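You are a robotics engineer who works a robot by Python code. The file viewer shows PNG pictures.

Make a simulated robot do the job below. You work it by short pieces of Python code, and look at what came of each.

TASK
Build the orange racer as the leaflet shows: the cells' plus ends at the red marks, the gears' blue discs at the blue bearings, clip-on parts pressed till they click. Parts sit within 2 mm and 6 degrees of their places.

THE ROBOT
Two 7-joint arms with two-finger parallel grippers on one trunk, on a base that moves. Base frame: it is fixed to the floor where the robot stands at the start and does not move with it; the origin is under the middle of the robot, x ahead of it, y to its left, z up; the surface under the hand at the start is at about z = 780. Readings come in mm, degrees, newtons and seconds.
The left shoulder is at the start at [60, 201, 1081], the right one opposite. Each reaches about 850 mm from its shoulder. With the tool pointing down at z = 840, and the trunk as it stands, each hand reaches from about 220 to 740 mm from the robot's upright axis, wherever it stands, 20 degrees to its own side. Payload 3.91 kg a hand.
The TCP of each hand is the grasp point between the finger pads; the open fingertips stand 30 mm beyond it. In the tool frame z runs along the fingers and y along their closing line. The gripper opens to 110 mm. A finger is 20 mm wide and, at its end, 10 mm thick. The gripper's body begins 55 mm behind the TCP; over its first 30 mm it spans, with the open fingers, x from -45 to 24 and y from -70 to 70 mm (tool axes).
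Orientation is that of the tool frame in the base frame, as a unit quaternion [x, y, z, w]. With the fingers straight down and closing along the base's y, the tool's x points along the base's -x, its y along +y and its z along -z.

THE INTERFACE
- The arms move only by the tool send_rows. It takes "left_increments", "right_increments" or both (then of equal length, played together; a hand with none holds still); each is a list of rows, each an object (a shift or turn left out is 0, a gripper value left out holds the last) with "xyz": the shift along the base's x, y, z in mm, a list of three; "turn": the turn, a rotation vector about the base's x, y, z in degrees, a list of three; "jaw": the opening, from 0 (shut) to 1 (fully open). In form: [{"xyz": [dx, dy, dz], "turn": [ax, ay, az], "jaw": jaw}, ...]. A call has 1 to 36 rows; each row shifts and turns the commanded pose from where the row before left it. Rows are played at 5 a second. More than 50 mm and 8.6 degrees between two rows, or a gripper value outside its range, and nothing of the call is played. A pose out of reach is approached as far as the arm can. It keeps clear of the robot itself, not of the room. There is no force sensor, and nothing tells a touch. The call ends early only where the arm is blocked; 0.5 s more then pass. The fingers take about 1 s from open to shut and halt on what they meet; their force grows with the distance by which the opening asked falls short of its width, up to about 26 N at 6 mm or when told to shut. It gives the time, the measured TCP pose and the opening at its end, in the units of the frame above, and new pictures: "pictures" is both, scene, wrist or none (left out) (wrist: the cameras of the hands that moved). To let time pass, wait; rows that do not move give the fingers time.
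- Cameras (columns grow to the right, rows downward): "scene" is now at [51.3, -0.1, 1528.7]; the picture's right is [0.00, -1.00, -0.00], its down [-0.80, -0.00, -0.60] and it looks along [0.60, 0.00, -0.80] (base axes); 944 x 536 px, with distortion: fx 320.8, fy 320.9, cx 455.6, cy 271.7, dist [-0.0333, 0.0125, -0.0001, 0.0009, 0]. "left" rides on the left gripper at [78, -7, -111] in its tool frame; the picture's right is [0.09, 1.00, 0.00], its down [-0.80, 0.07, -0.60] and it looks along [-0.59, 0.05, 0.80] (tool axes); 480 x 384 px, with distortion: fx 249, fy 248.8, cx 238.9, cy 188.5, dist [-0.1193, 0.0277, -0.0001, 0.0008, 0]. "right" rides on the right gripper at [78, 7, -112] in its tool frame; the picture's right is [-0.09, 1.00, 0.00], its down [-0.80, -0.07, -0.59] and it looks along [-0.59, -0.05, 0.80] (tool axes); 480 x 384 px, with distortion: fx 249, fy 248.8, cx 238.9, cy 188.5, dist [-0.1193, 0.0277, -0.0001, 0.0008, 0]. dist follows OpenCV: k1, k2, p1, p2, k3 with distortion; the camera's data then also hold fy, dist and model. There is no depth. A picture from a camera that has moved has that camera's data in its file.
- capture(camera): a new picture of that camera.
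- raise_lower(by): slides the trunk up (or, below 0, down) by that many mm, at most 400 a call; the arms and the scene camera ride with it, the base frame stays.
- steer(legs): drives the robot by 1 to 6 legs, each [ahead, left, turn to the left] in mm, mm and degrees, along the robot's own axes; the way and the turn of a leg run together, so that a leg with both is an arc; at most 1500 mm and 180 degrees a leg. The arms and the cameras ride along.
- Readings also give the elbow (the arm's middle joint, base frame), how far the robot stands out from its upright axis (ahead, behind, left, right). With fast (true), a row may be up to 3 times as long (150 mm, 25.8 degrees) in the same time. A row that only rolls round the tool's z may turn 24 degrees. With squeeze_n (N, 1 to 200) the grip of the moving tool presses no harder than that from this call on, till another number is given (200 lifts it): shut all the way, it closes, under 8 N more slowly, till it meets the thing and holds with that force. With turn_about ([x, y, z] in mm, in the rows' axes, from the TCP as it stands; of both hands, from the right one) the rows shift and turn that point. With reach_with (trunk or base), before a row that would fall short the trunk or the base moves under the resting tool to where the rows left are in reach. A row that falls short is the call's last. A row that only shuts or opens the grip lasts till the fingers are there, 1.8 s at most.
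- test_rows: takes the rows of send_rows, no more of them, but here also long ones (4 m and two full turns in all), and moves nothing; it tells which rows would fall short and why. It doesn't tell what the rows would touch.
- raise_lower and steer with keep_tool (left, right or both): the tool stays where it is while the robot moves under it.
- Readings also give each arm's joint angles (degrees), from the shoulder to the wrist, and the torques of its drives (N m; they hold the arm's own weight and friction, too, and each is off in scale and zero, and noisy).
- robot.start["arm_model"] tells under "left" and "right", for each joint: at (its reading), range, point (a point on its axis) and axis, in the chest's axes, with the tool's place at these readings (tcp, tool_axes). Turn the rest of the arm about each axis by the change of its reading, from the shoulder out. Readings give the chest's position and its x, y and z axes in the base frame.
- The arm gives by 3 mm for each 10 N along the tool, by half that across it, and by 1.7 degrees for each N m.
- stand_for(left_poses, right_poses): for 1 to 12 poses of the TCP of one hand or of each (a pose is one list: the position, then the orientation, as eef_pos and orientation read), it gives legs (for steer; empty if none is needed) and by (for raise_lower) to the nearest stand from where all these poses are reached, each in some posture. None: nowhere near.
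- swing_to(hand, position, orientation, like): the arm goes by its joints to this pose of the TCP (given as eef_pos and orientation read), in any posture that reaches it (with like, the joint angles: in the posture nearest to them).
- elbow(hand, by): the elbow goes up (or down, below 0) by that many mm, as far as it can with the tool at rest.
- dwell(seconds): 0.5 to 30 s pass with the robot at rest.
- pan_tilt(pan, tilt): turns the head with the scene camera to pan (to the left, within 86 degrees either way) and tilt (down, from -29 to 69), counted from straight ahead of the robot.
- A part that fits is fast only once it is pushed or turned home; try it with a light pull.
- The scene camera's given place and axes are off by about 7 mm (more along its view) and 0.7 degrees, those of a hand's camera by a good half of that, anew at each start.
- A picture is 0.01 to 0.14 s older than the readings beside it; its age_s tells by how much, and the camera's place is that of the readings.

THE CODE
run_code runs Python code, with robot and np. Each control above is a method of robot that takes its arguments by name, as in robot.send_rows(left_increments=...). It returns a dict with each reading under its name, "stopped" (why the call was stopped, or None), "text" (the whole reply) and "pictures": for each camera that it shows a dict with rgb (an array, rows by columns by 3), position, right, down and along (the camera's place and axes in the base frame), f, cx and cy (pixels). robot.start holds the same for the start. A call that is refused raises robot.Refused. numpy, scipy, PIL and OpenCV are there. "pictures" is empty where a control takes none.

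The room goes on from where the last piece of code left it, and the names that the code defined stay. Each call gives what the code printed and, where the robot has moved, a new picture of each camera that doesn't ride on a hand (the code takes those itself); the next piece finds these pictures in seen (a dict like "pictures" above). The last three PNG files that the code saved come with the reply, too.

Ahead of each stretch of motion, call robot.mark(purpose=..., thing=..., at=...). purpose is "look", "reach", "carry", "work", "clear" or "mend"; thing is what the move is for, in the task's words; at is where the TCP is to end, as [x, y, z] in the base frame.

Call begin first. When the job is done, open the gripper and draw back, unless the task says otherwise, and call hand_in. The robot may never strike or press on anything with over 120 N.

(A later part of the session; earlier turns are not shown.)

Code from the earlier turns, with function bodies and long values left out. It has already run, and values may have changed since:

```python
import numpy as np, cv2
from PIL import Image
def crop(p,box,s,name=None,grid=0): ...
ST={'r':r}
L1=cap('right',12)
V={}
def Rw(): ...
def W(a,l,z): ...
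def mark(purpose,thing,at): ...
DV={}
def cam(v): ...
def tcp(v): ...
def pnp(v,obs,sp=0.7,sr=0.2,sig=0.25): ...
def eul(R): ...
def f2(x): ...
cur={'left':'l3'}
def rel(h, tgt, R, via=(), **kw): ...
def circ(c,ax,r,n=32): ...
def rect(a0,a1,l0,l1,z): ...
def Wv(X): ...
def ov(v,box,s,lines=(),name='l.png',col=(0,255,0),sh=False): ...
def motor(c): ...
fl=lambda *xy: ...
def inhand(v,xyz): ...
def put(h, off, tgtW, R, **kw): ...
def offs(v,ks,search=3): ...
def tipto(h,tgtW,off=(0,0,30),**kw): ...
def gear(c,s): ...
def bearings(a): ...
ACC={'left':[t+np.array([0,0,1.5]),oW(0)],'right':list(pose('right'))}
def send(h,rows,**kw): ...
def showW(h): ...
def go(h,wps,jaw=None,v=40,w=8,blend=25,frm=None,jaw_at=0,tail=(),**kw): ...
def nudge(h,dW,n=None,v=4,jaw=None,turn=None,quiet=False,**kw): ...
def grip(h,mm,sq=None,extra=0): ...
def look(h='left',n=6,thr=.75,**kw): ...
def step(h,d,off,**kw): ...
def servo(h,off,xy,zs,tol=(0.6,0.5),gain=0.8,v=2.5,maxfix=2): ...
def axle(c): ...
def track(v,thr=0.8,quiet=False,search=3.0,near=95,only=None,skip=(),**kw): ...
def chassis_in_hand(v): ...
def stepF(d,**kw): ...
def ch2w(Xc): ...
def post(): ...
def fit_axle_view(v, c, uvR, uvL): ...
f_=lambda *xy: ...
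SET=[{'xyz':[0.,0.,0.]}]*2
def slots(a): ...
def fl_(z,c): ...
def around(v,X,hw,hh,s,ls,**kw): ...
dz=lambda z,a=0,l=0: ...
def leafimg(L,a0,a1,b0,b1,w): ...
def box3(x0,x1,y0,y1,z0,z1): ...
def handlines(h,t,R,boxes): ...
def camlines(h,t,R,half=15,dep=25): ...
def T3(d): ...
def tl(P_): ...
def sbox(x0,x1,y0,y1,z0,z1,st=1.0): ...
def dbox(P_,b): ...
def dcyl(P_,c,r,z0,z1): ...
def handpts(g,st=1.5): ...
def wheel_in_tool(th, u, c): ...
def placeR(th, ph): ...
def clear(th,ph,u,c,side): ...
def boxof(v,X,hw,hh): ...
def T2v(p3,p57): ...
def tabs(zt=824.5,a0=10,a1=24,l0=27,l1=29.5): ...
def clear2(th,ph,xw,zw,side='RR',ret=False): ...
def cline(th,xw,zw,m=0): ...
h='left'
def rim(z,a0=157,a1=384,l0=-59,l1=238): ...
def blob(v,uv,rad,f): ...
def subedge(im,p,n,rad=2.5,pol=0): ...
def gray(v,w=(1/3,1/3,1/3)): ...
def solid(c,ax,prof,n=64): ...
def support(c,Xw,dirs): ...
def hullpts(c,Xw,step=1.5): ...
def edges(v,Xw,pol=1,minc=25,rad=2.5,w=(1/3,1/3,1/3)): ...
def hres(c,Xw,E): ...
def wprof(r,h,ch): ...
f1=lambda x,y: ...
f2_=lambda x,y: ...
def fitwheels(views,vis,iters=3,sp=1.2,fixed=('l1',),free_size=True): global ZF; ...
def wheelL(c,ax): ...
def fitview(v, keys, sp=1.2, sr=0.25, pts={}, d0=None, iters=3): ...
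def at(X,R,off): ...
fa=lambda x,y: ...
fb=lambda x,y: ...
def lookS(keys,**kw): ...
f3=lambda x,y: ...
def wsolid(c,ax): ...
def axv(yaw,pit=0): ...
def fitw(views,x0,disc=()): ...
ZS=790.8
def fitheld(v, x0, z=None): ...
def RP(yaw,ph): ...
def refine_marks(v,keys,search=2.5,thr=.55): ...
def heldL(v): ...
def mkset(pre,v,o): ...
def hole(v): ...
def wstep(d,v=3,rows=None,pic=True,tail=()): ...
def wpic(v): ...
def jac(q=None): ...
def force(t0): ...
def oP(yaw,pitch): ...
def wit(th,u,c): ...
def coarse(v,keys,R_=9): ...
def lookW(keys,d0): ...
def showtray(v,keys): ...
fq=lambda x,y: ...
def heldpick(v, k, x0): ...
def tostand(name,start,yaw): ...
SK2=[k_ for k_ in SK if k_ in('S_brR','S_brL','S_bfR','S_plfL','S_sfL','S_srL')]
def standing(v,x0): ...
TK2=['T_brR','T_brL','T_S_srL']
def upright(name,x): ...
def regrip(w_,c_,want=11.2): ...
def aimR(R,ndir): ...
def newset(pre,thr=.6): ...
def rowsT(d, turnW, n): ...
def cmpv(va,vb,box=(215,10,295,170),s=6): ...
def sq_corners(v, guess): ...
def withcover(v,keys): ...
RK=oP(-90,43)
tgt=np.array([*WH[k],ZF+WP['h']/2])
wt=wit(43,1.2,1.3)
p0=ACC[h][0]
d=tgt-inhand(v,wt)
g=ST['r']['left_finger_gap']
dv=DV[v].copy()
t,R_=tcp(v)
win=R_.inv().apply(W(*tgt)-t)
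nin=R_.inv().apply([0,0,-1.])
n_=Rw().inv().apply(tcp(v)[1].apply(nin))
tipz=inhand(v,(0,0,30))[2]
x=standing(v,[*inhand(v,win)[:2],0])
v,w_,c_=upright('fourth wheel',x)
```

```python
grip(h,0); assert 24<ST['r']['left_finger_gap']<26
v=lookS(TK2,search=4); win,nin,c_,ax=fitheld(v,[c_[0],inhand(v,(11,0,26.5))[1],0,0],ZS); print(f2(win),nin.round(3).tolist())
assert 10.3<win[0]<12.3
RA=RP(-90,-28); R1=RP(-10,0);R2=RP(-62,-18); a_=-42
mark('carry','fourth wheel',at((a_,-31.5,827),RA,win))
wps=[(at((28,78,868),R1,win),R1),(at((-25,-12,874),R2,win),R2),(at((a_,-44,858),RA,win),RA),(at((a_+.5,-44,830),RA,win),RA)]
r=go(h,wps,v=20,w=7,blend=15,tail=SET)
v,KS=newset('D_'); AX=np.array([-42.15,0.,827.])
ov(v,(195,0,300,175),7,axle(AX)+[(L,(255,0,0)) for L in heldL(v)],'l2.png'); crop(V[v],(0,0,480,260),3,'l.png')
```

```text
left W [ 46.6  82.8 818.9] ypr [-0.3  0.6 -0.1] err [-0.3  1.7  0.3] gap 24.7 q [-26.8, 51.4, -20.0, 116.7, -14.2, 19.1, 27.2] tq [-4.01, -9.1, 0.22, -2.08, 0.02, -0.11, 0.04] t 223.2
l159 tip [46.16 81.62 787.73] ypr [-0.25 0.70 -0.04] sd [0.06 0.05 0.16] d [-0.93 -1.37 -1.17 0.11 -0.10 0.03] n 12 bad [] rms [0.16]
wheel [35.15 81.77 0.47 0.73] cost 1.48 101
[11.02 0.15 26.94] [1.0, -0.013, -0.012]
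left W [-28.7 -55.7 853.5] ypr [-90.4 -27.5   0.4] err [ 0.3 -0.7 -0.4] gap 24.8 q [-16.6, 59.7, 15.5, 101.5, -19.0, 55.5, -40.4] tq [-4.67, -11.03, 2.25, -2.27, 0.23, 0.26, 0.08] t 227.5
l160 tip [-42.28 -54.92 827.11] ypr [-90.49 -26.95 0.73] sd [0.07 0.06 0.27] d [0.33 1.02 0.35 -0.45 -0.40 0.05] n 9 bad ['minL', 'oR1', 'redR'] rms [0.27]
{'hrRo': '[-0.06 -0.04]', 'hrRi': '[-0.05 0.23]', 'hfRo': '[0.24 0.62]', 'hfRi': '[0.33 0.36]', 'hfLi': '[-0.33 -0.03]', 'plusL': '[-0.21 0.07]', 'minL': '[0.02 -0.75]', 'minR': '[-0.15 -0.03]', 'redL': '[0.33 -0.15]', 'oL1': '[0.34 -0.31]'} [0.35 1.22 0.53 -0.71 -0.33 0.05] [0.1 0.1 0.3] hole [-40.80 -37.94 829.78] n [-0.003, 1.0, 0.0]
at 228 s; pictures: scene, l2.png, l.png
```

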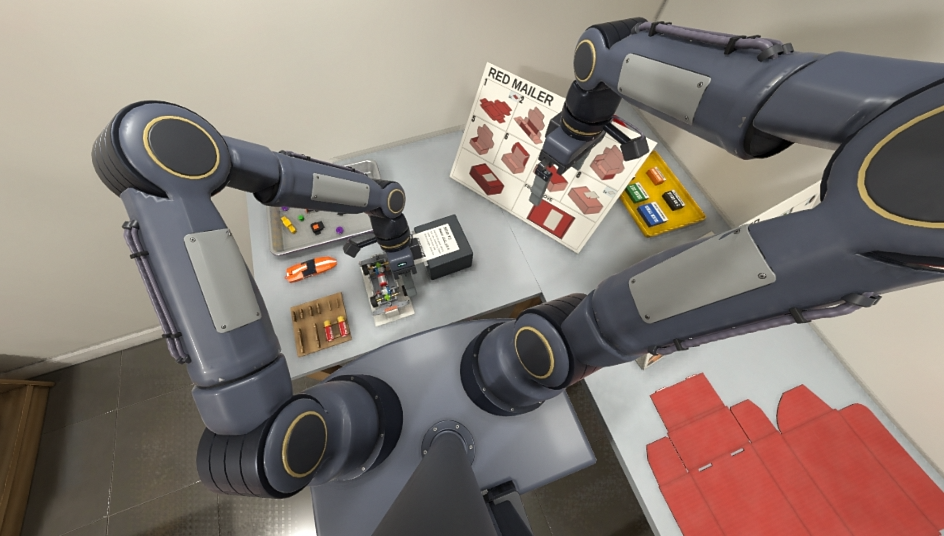

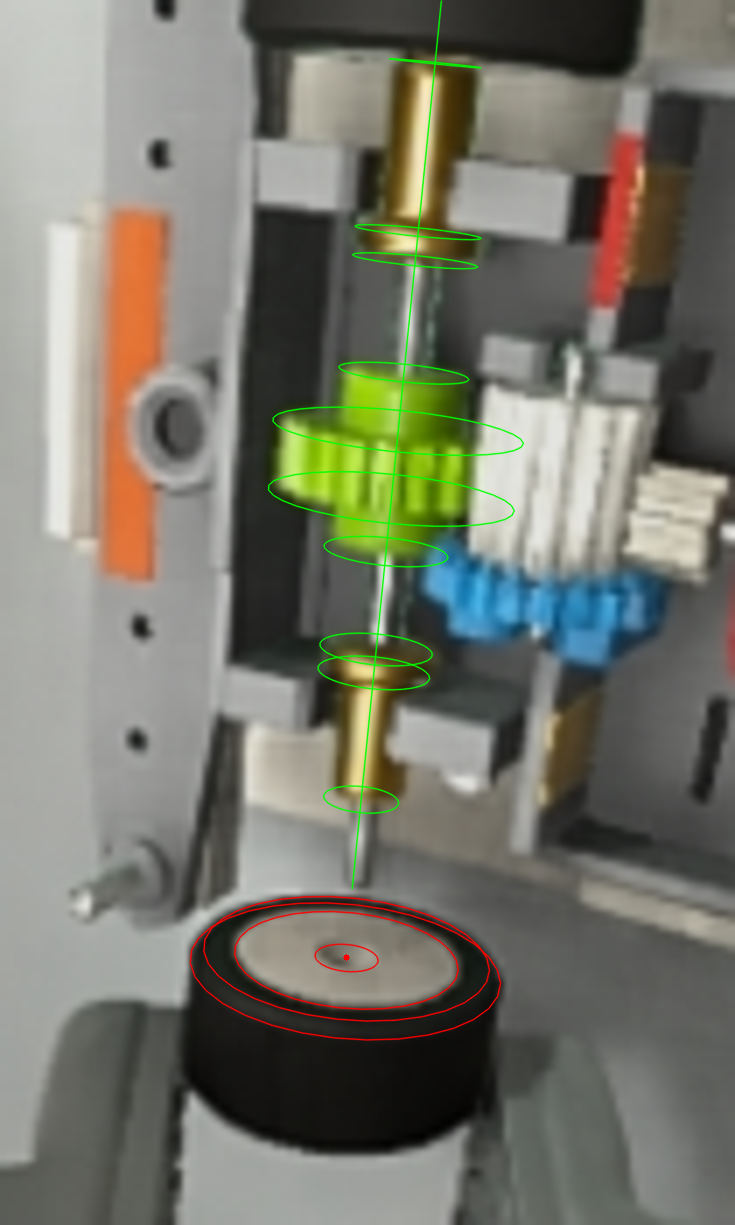

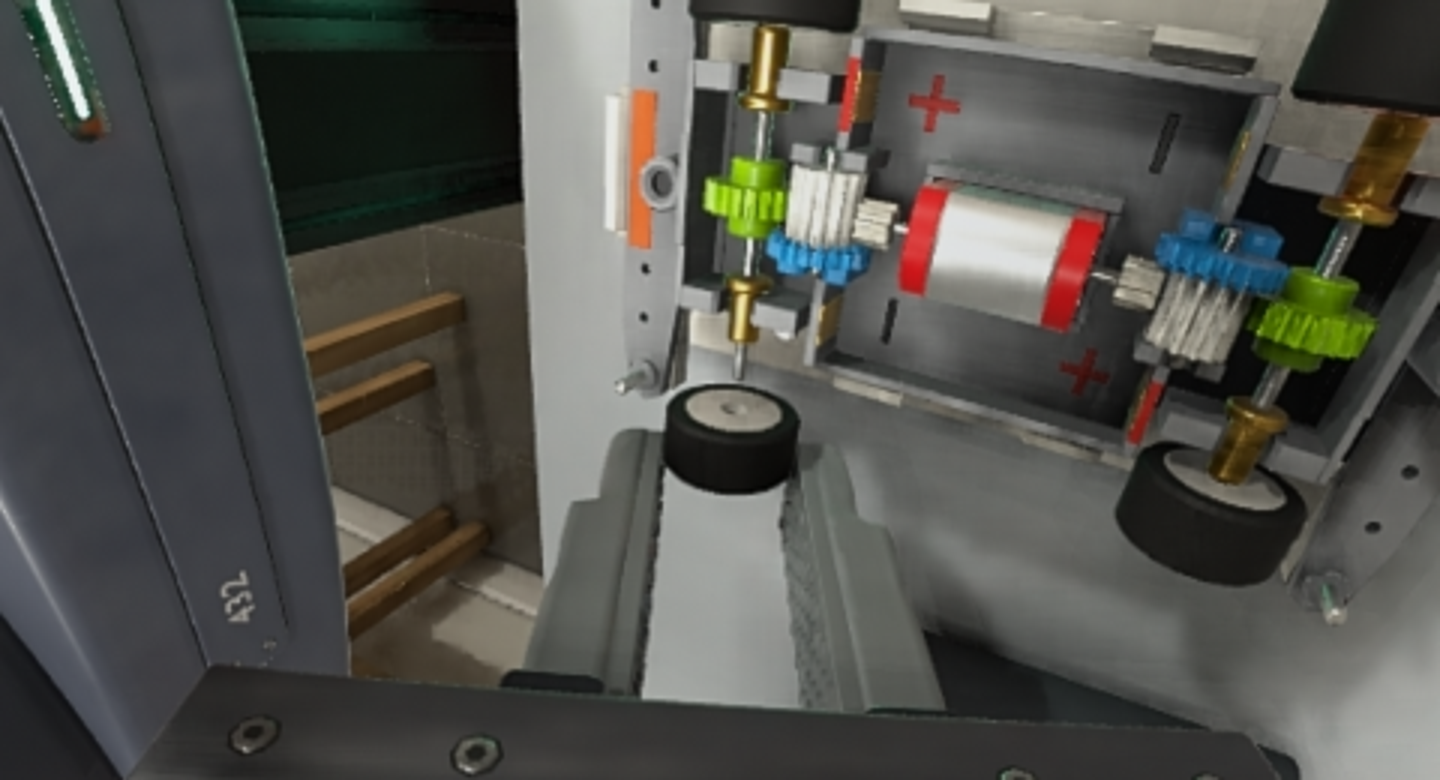

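```python
AX=np.array([-41.75,0.2,827.]); b=wstep([-.9,2.8,-2.7],v=2.1)
```

```text
l161 cmd [-0.90 2.80 -2.70] got [-0.82 4.53 -4.07] hole [-41.62 -33.41 825.71] ypr [-90.45 -27.01 0.64] n 10 err [0.35 2.14 -1.31] gap 24.8 tq [-4.68, -10.37, 2.24, -2.97, 0.21, 0.25, 0.09]
at 228 s; pictures: scene, l.png
```

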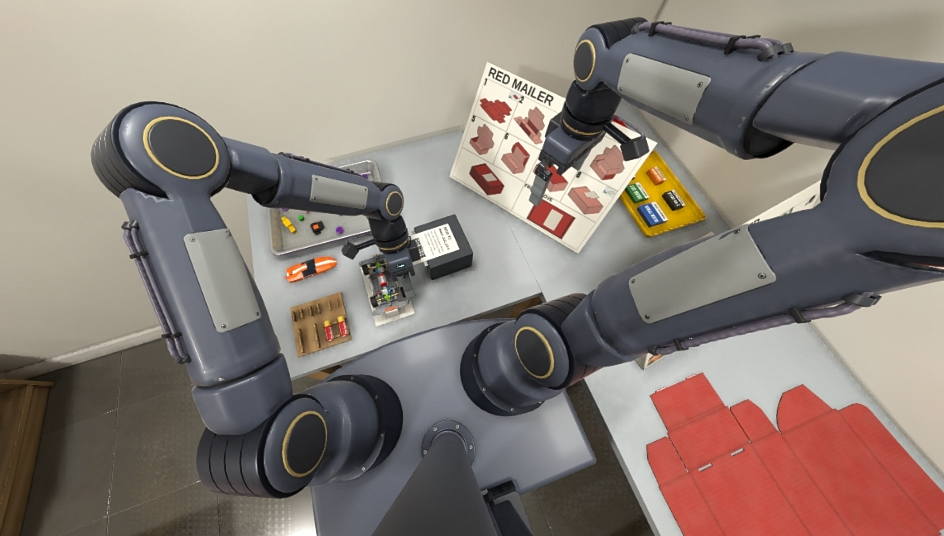

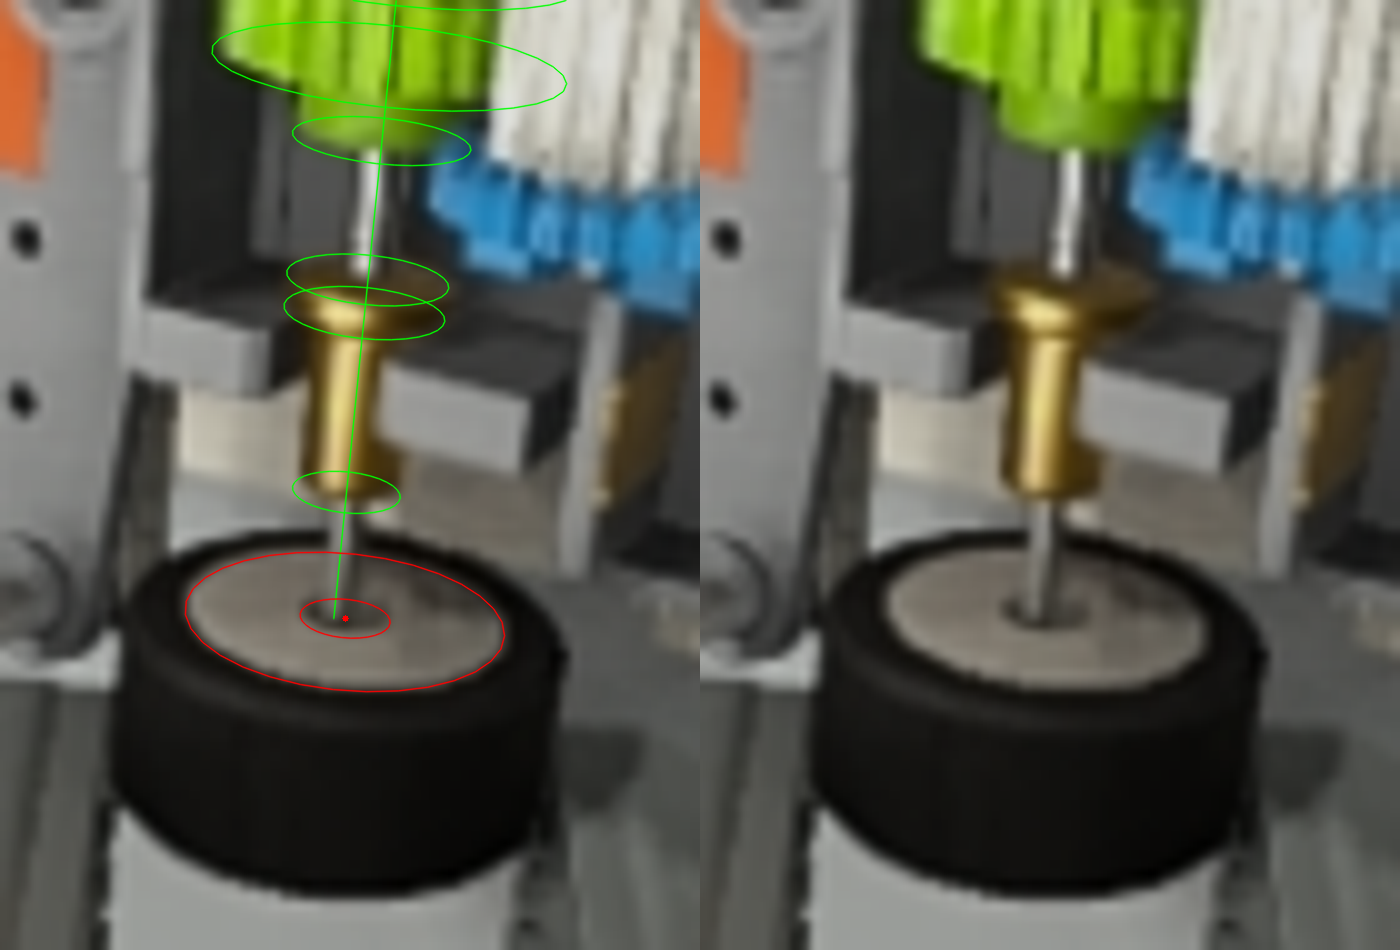

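```python
b=wstep([0,5.5,1.0],rows=[dz(.9,0,.6),dz(.1,0,1.5),dz(0,0,1.7),dz(0,0,1.7)]); TQ0=ST['r']['left_joint torques']
```

```text
l162 cmd [0.00 5.50 1.00] got [0.11 4.93 1.32] hole [-41.51 -28.47 827.03] ypr [-90.42 -27.00 0.61] n 10 err [0.46 1.57 -0.99] gap 24.8 tq [-4.73, -10.05, 2.15, -2.94, 0.19, 0.39, 0.05]
at 230 s; pictures: scene, l.png
```

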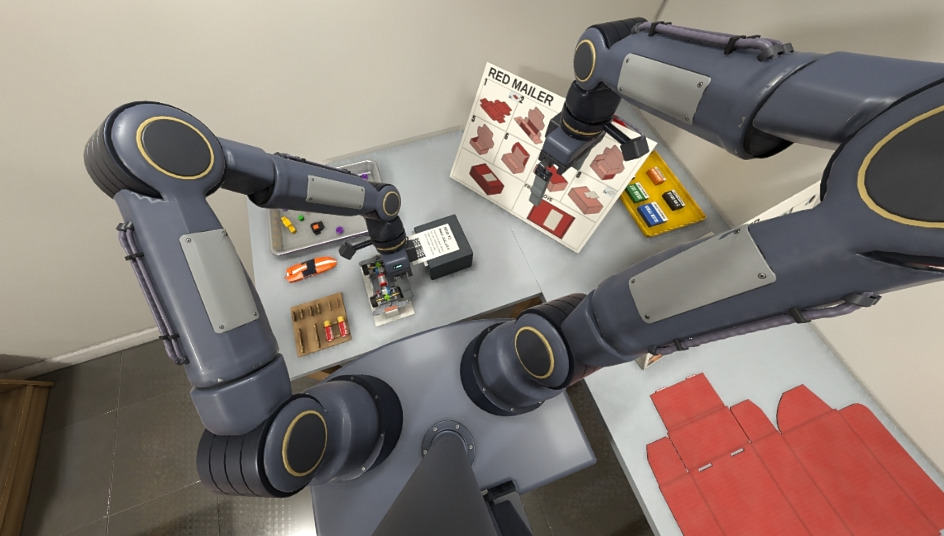

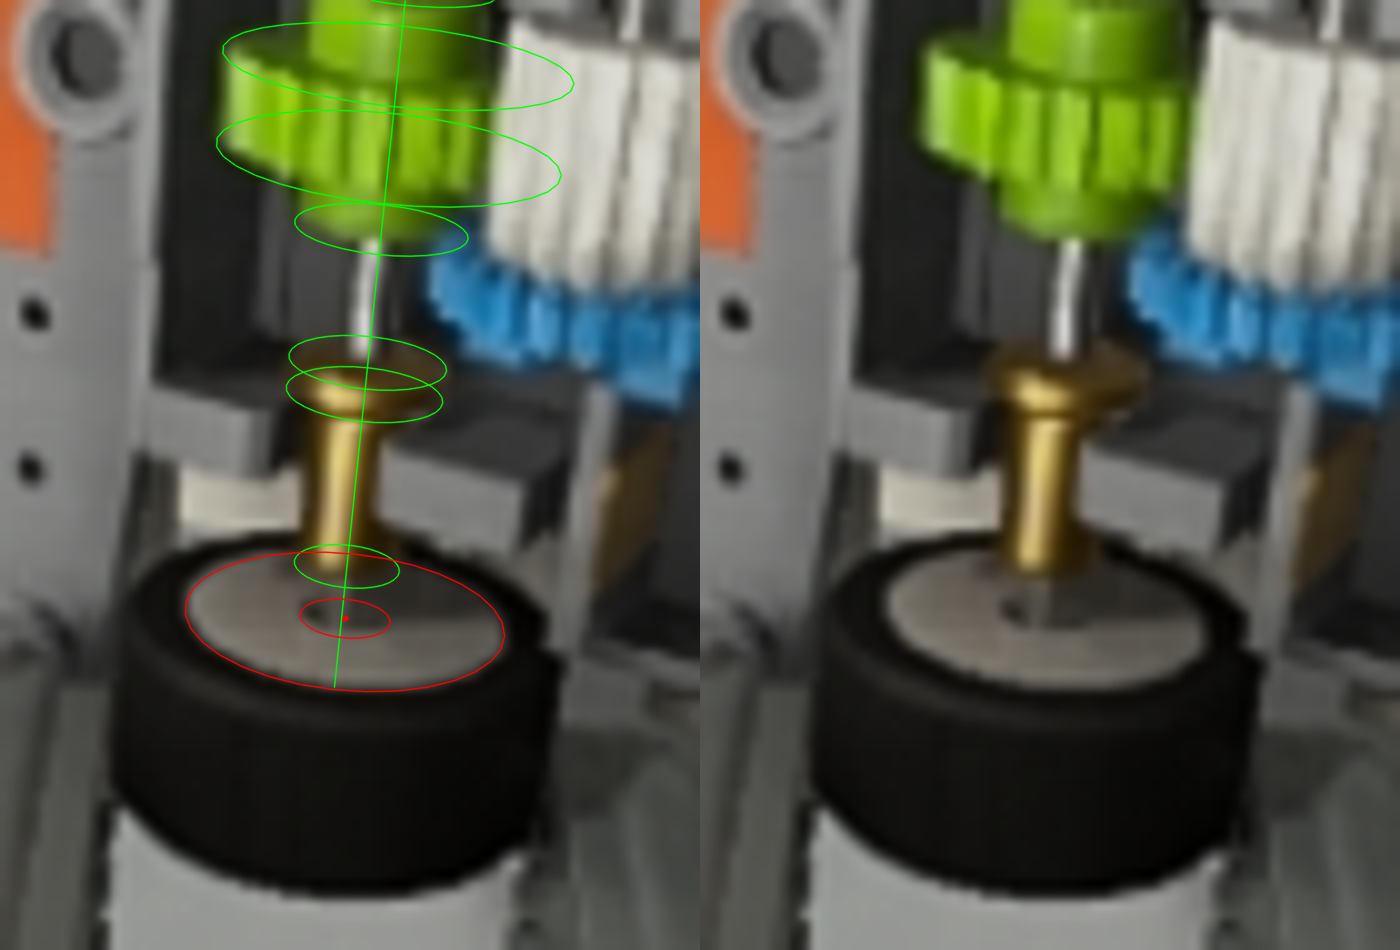

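```python
mark('work','fourth wheel',at((-42,-30,827),RA,win))
b=wstep([-.2,8,-.3],rows=[dz(-.2,-.2,1.8),dz(-.1,0,1.9),dz(0,0,1.8),dz(0,0,1.4),dz(0,0,1.1)]); print(force(TQ0))
import shutil; shutil.copy('l.png','l2.png')
assert b[1]>-25.9
va=cur[h]
b=wstep([0,-7.4,0],v=2.6,pic=False); print(force(TQ0)); cmpv(va,cur[h])
```

```text
l163 cmd [-0.20 8.00 -0.30] got [-0.07 3.34 -0.66] hole [-41.58 -25.14 826.37] ypr [-89.01 -27.08 0.99] n 9 err [1.08 -2.61 -1.27] gap 24.8 tq [-3.49, -10.84, 0.4, -0.51, -0.52, 1.48, 0.1]
[-0.6  6.2  1.1]
l164 cmd [0.00 -7.40 0.00] got [-1.15 -1.27 -0.03] hole [-42.73 -26.40 826.33] ypr [-91.14 -26.94 0.51] n 10 err [-0.81 2.84 -1.40] gap 24.8 tq [-5.24, -10.52, 2.66, -2.26, 0.41, -0.04, 0.06]
[-0.3 -1.8 -0.1]
at 232 s; pictures: scene, l2.png, l.png
```

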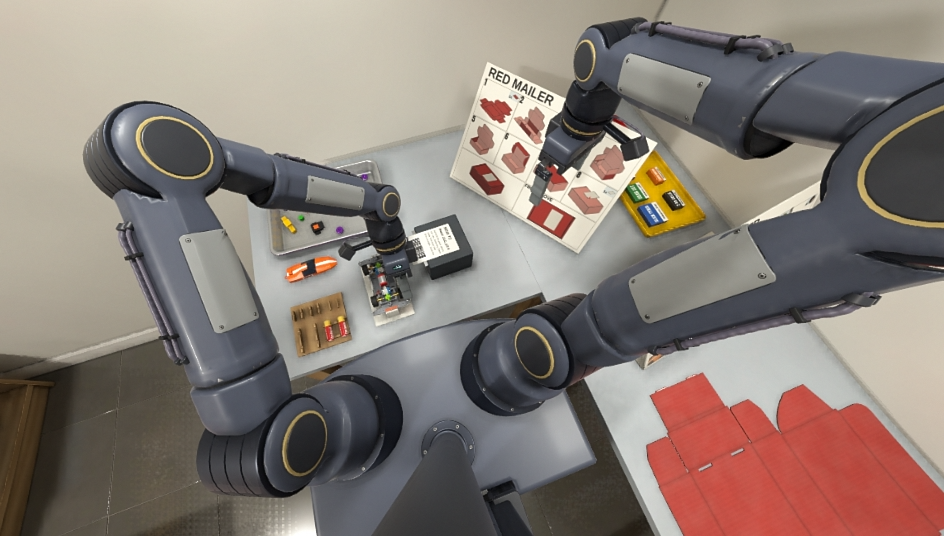

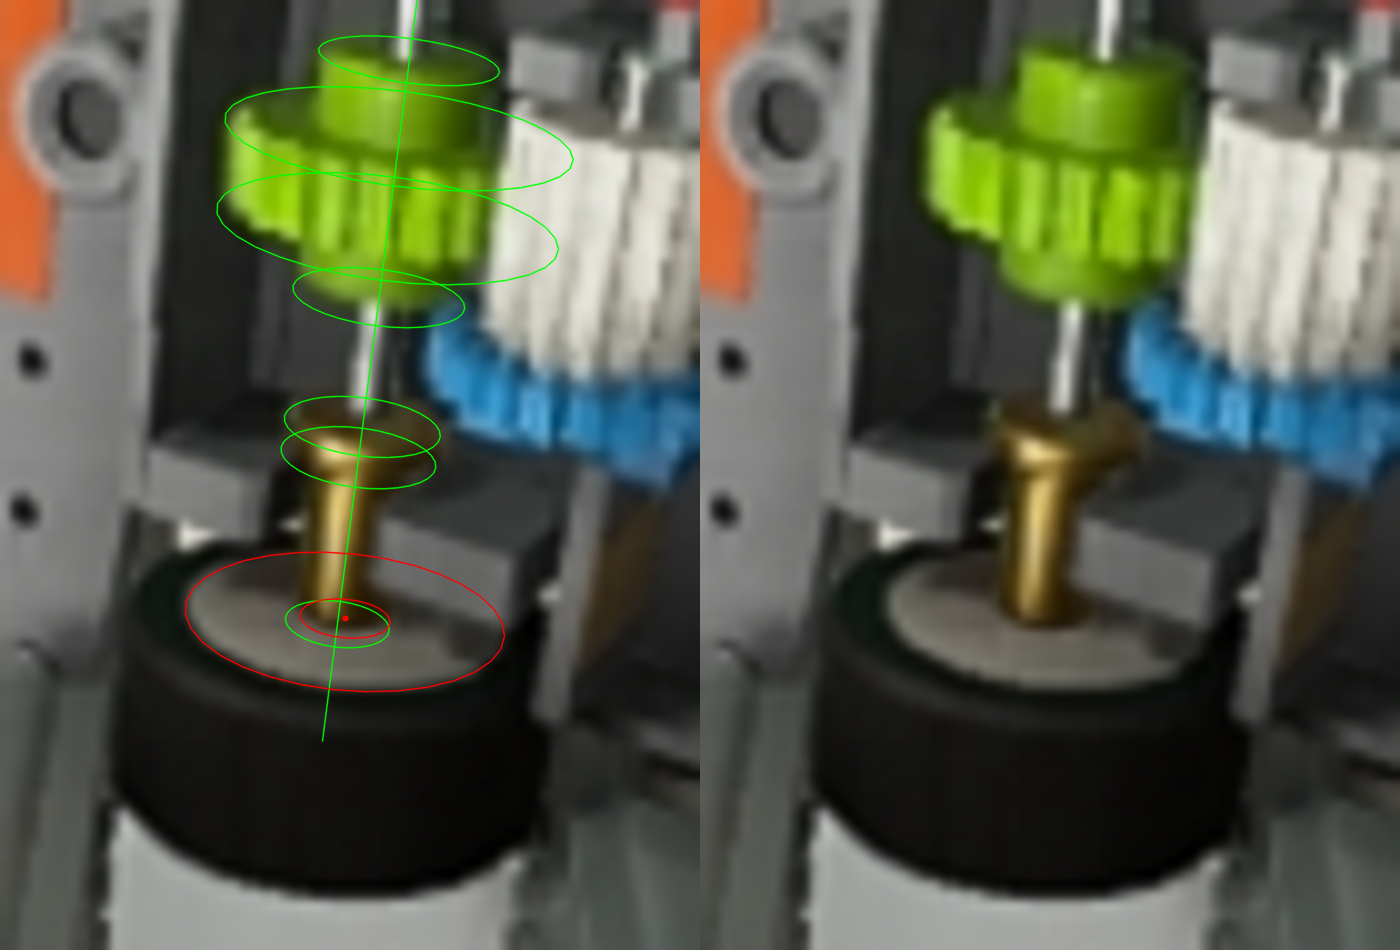

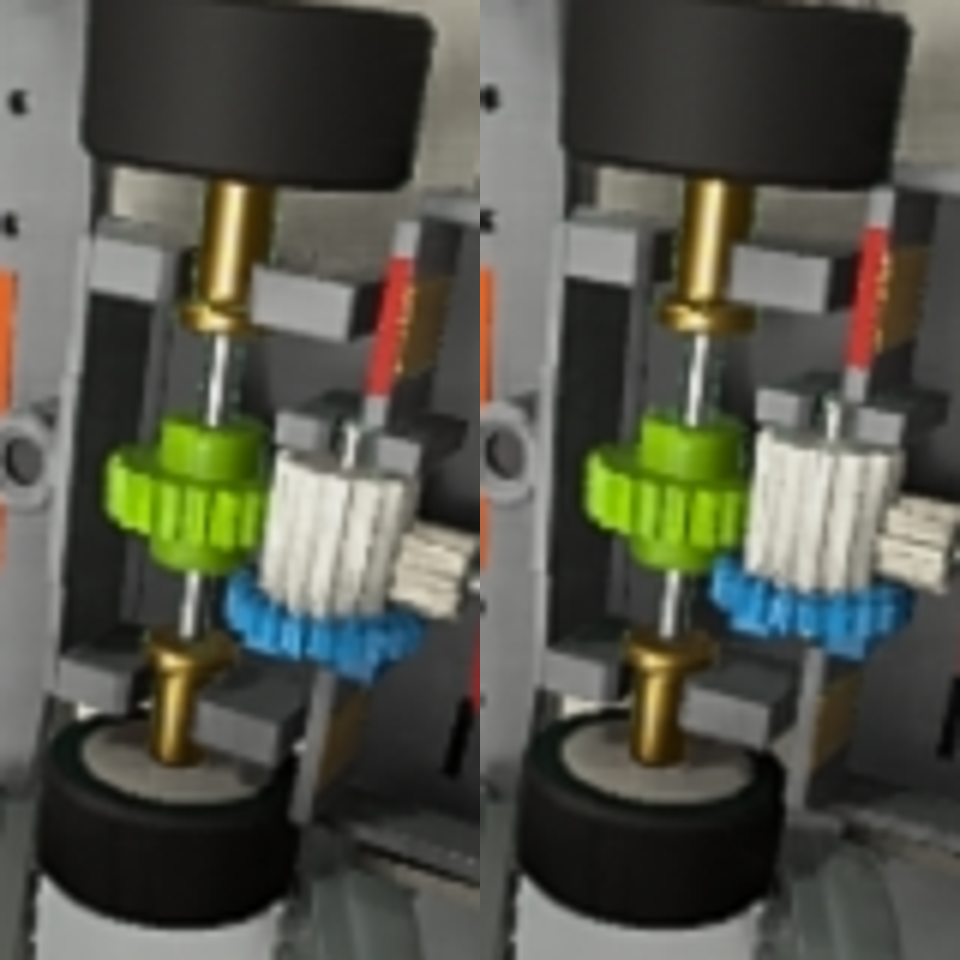

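```python
mark('clear','fourth wheel',ACC[h][0]+Rw().apply([0,-7,40]))
send(h,[dz(.3,.2,2.3),{'xyz':[0.,0,0]},{'jaw':31/110}])
v=lookS(KS,search=4,quiet=True); print(f2(hole(v)),V[v]['gap'],f2(eul(tcp(v)[1])))
def cv(v,X,hw,hh,s,g=2.6):
    b=boxof(v,X,hw,hh); im=np.array(crop(dict(rgb=np.clip(255*(V[v]['f32']/255)**.5*1.15,0,255).astype(np.uint8)),b,s)); return im,b
ims=[];BX={}
for v_ in ('l104','l120','l121','l137','l151','l153'):
    im,b=cv(v_,(258,50,787),85,60,3); BX[v_]=b; ims.append(im)
Image.fromarray(np.vstack([np.hstack(ims[:3]),np.hstack(ims[3:])])).save('l.png')
ims=[]
for v_ in ('l103','l104','l120','l1'):
    im,b=cv(v_,(225,128,787),45,35,8); ims.append(im)
Image.fromarray(np.vstack([np.hstack(ims[:2]),np.hstack(ims[2:])])).save('l2.png')
Image.fromarray(leafimg(L1,0,.4,.42,.73,1500)).save('l3.png')
```

```text
[-42.14 -25.50 826.44] 30.9 [-90.58 -27.11 0.62]
at 233 s; pictures: scene, l.png, l2.png, l3.png
```

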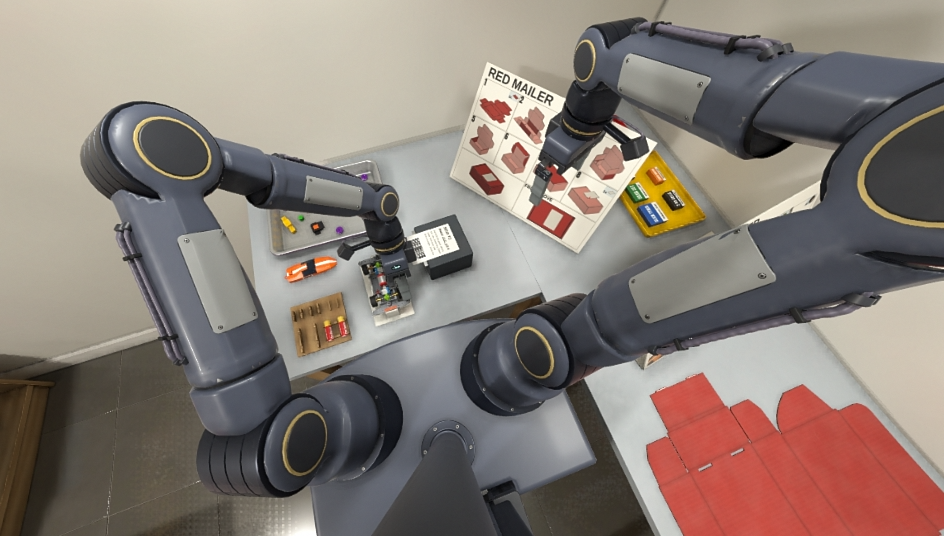

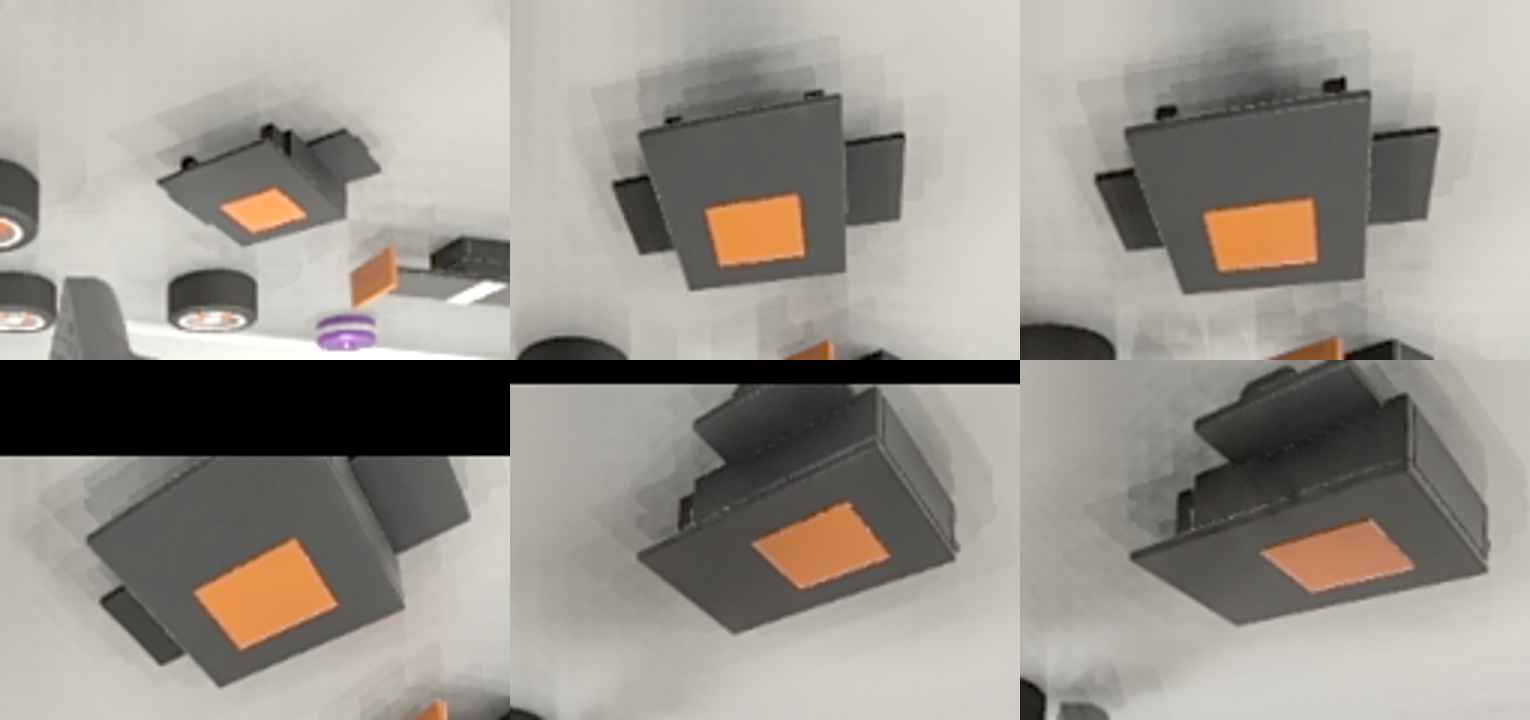

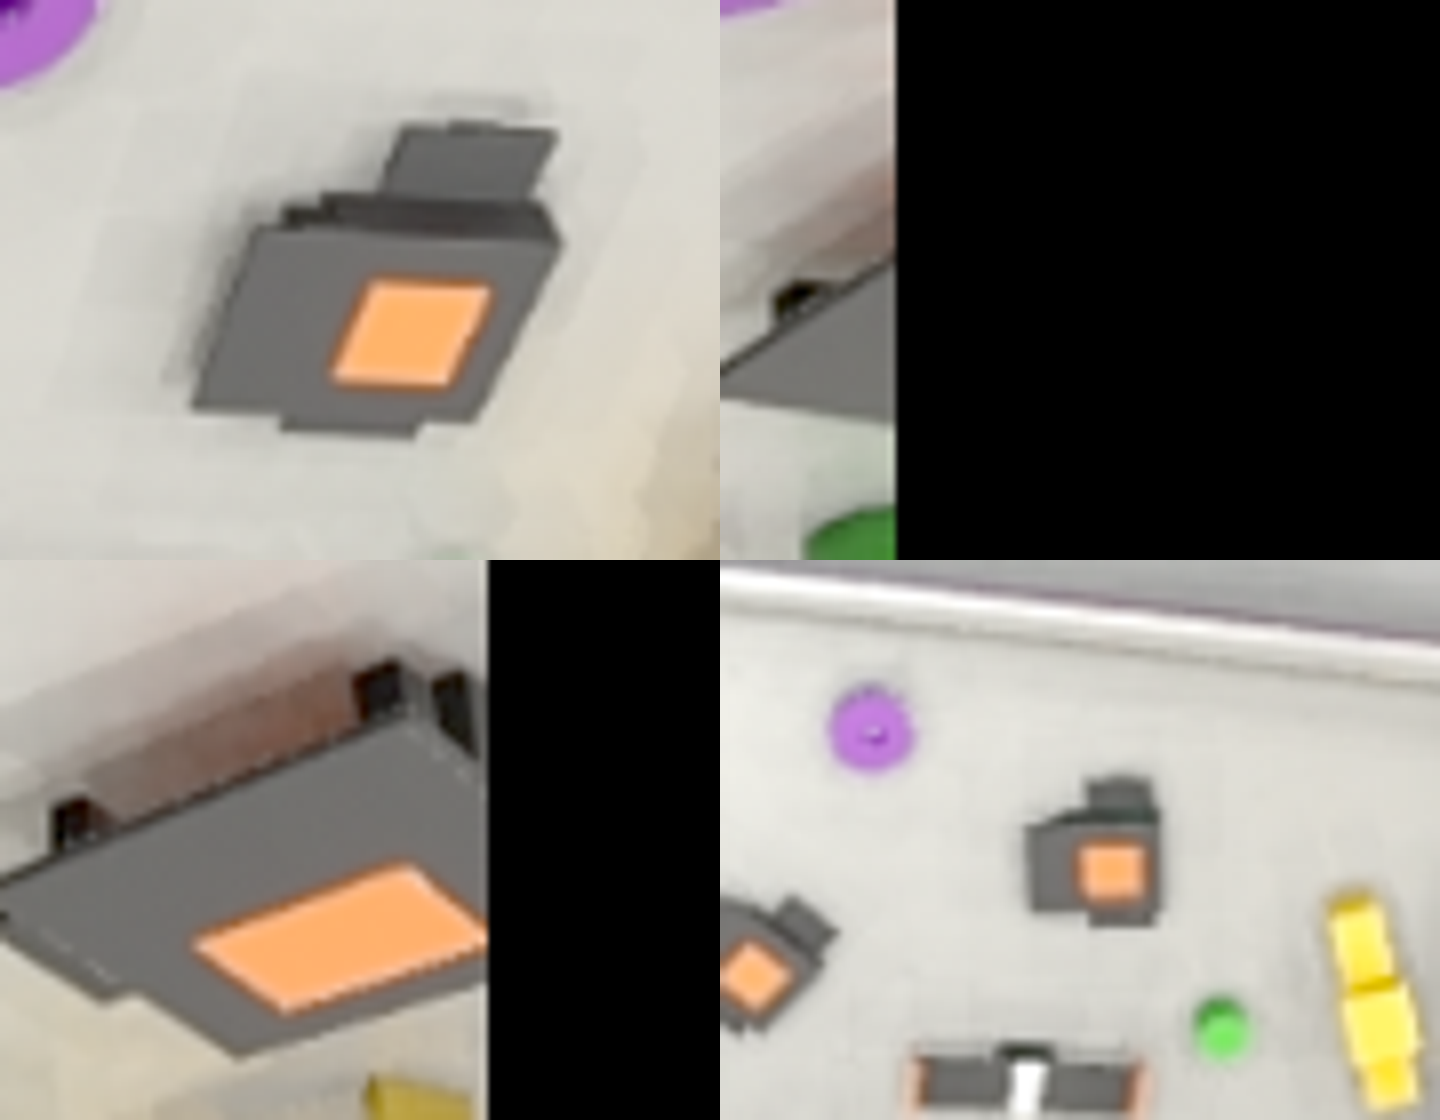

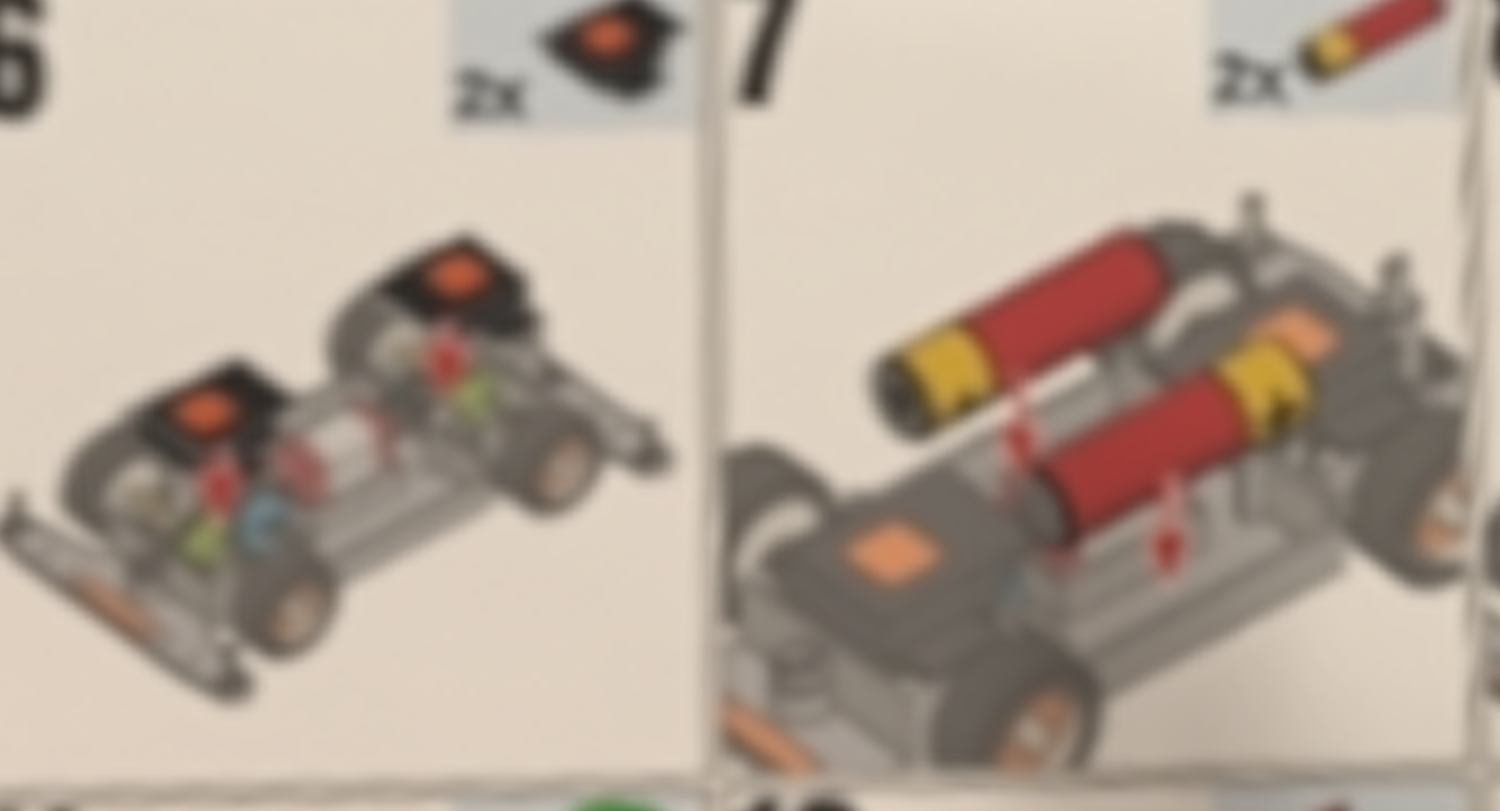

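```python
def gam(v,b,s): return np.array(crop(dict(rgb=np.clip(255*(V[v]['f32']/255)**.5*1.35,0,255).astype(np.uint8)),b,s))
BB={'l121':(245,20,375,135),'l153':(285,35,425,140),'l138':(315,0,455,125),'l104':(292,85,392,145),'l151':(285,0,415,95),'l120':(248,22,368,110)}
def pad(im,w,h_): o=np.zeros((h_,w,3),np.uint8); o[:im.shape[0],:im.shape[1]]=im[:h_,:w]; return o
Image.fromarray(np.hstack([pad(gam('l121',BB['l121'],6),800,700),pad(gam('l153',BB['l153'],6),840,700)])).save('l.png')
Image.fromarray(np.hstack([pad(gam('l138',BB['l138'],6),840,750),pad(gam('l104',BB['l104'],8),800,750)])).save('l2.png')
Image.fromarray(np.hstack([pad(gam('l120',BB['l120'],6),800,600),pad(gam('l151',BB['l151'],6),840,600)])).save('l3.png')
```

```text
at 233 s; pictures: l.png, l2.png, l3.png
```

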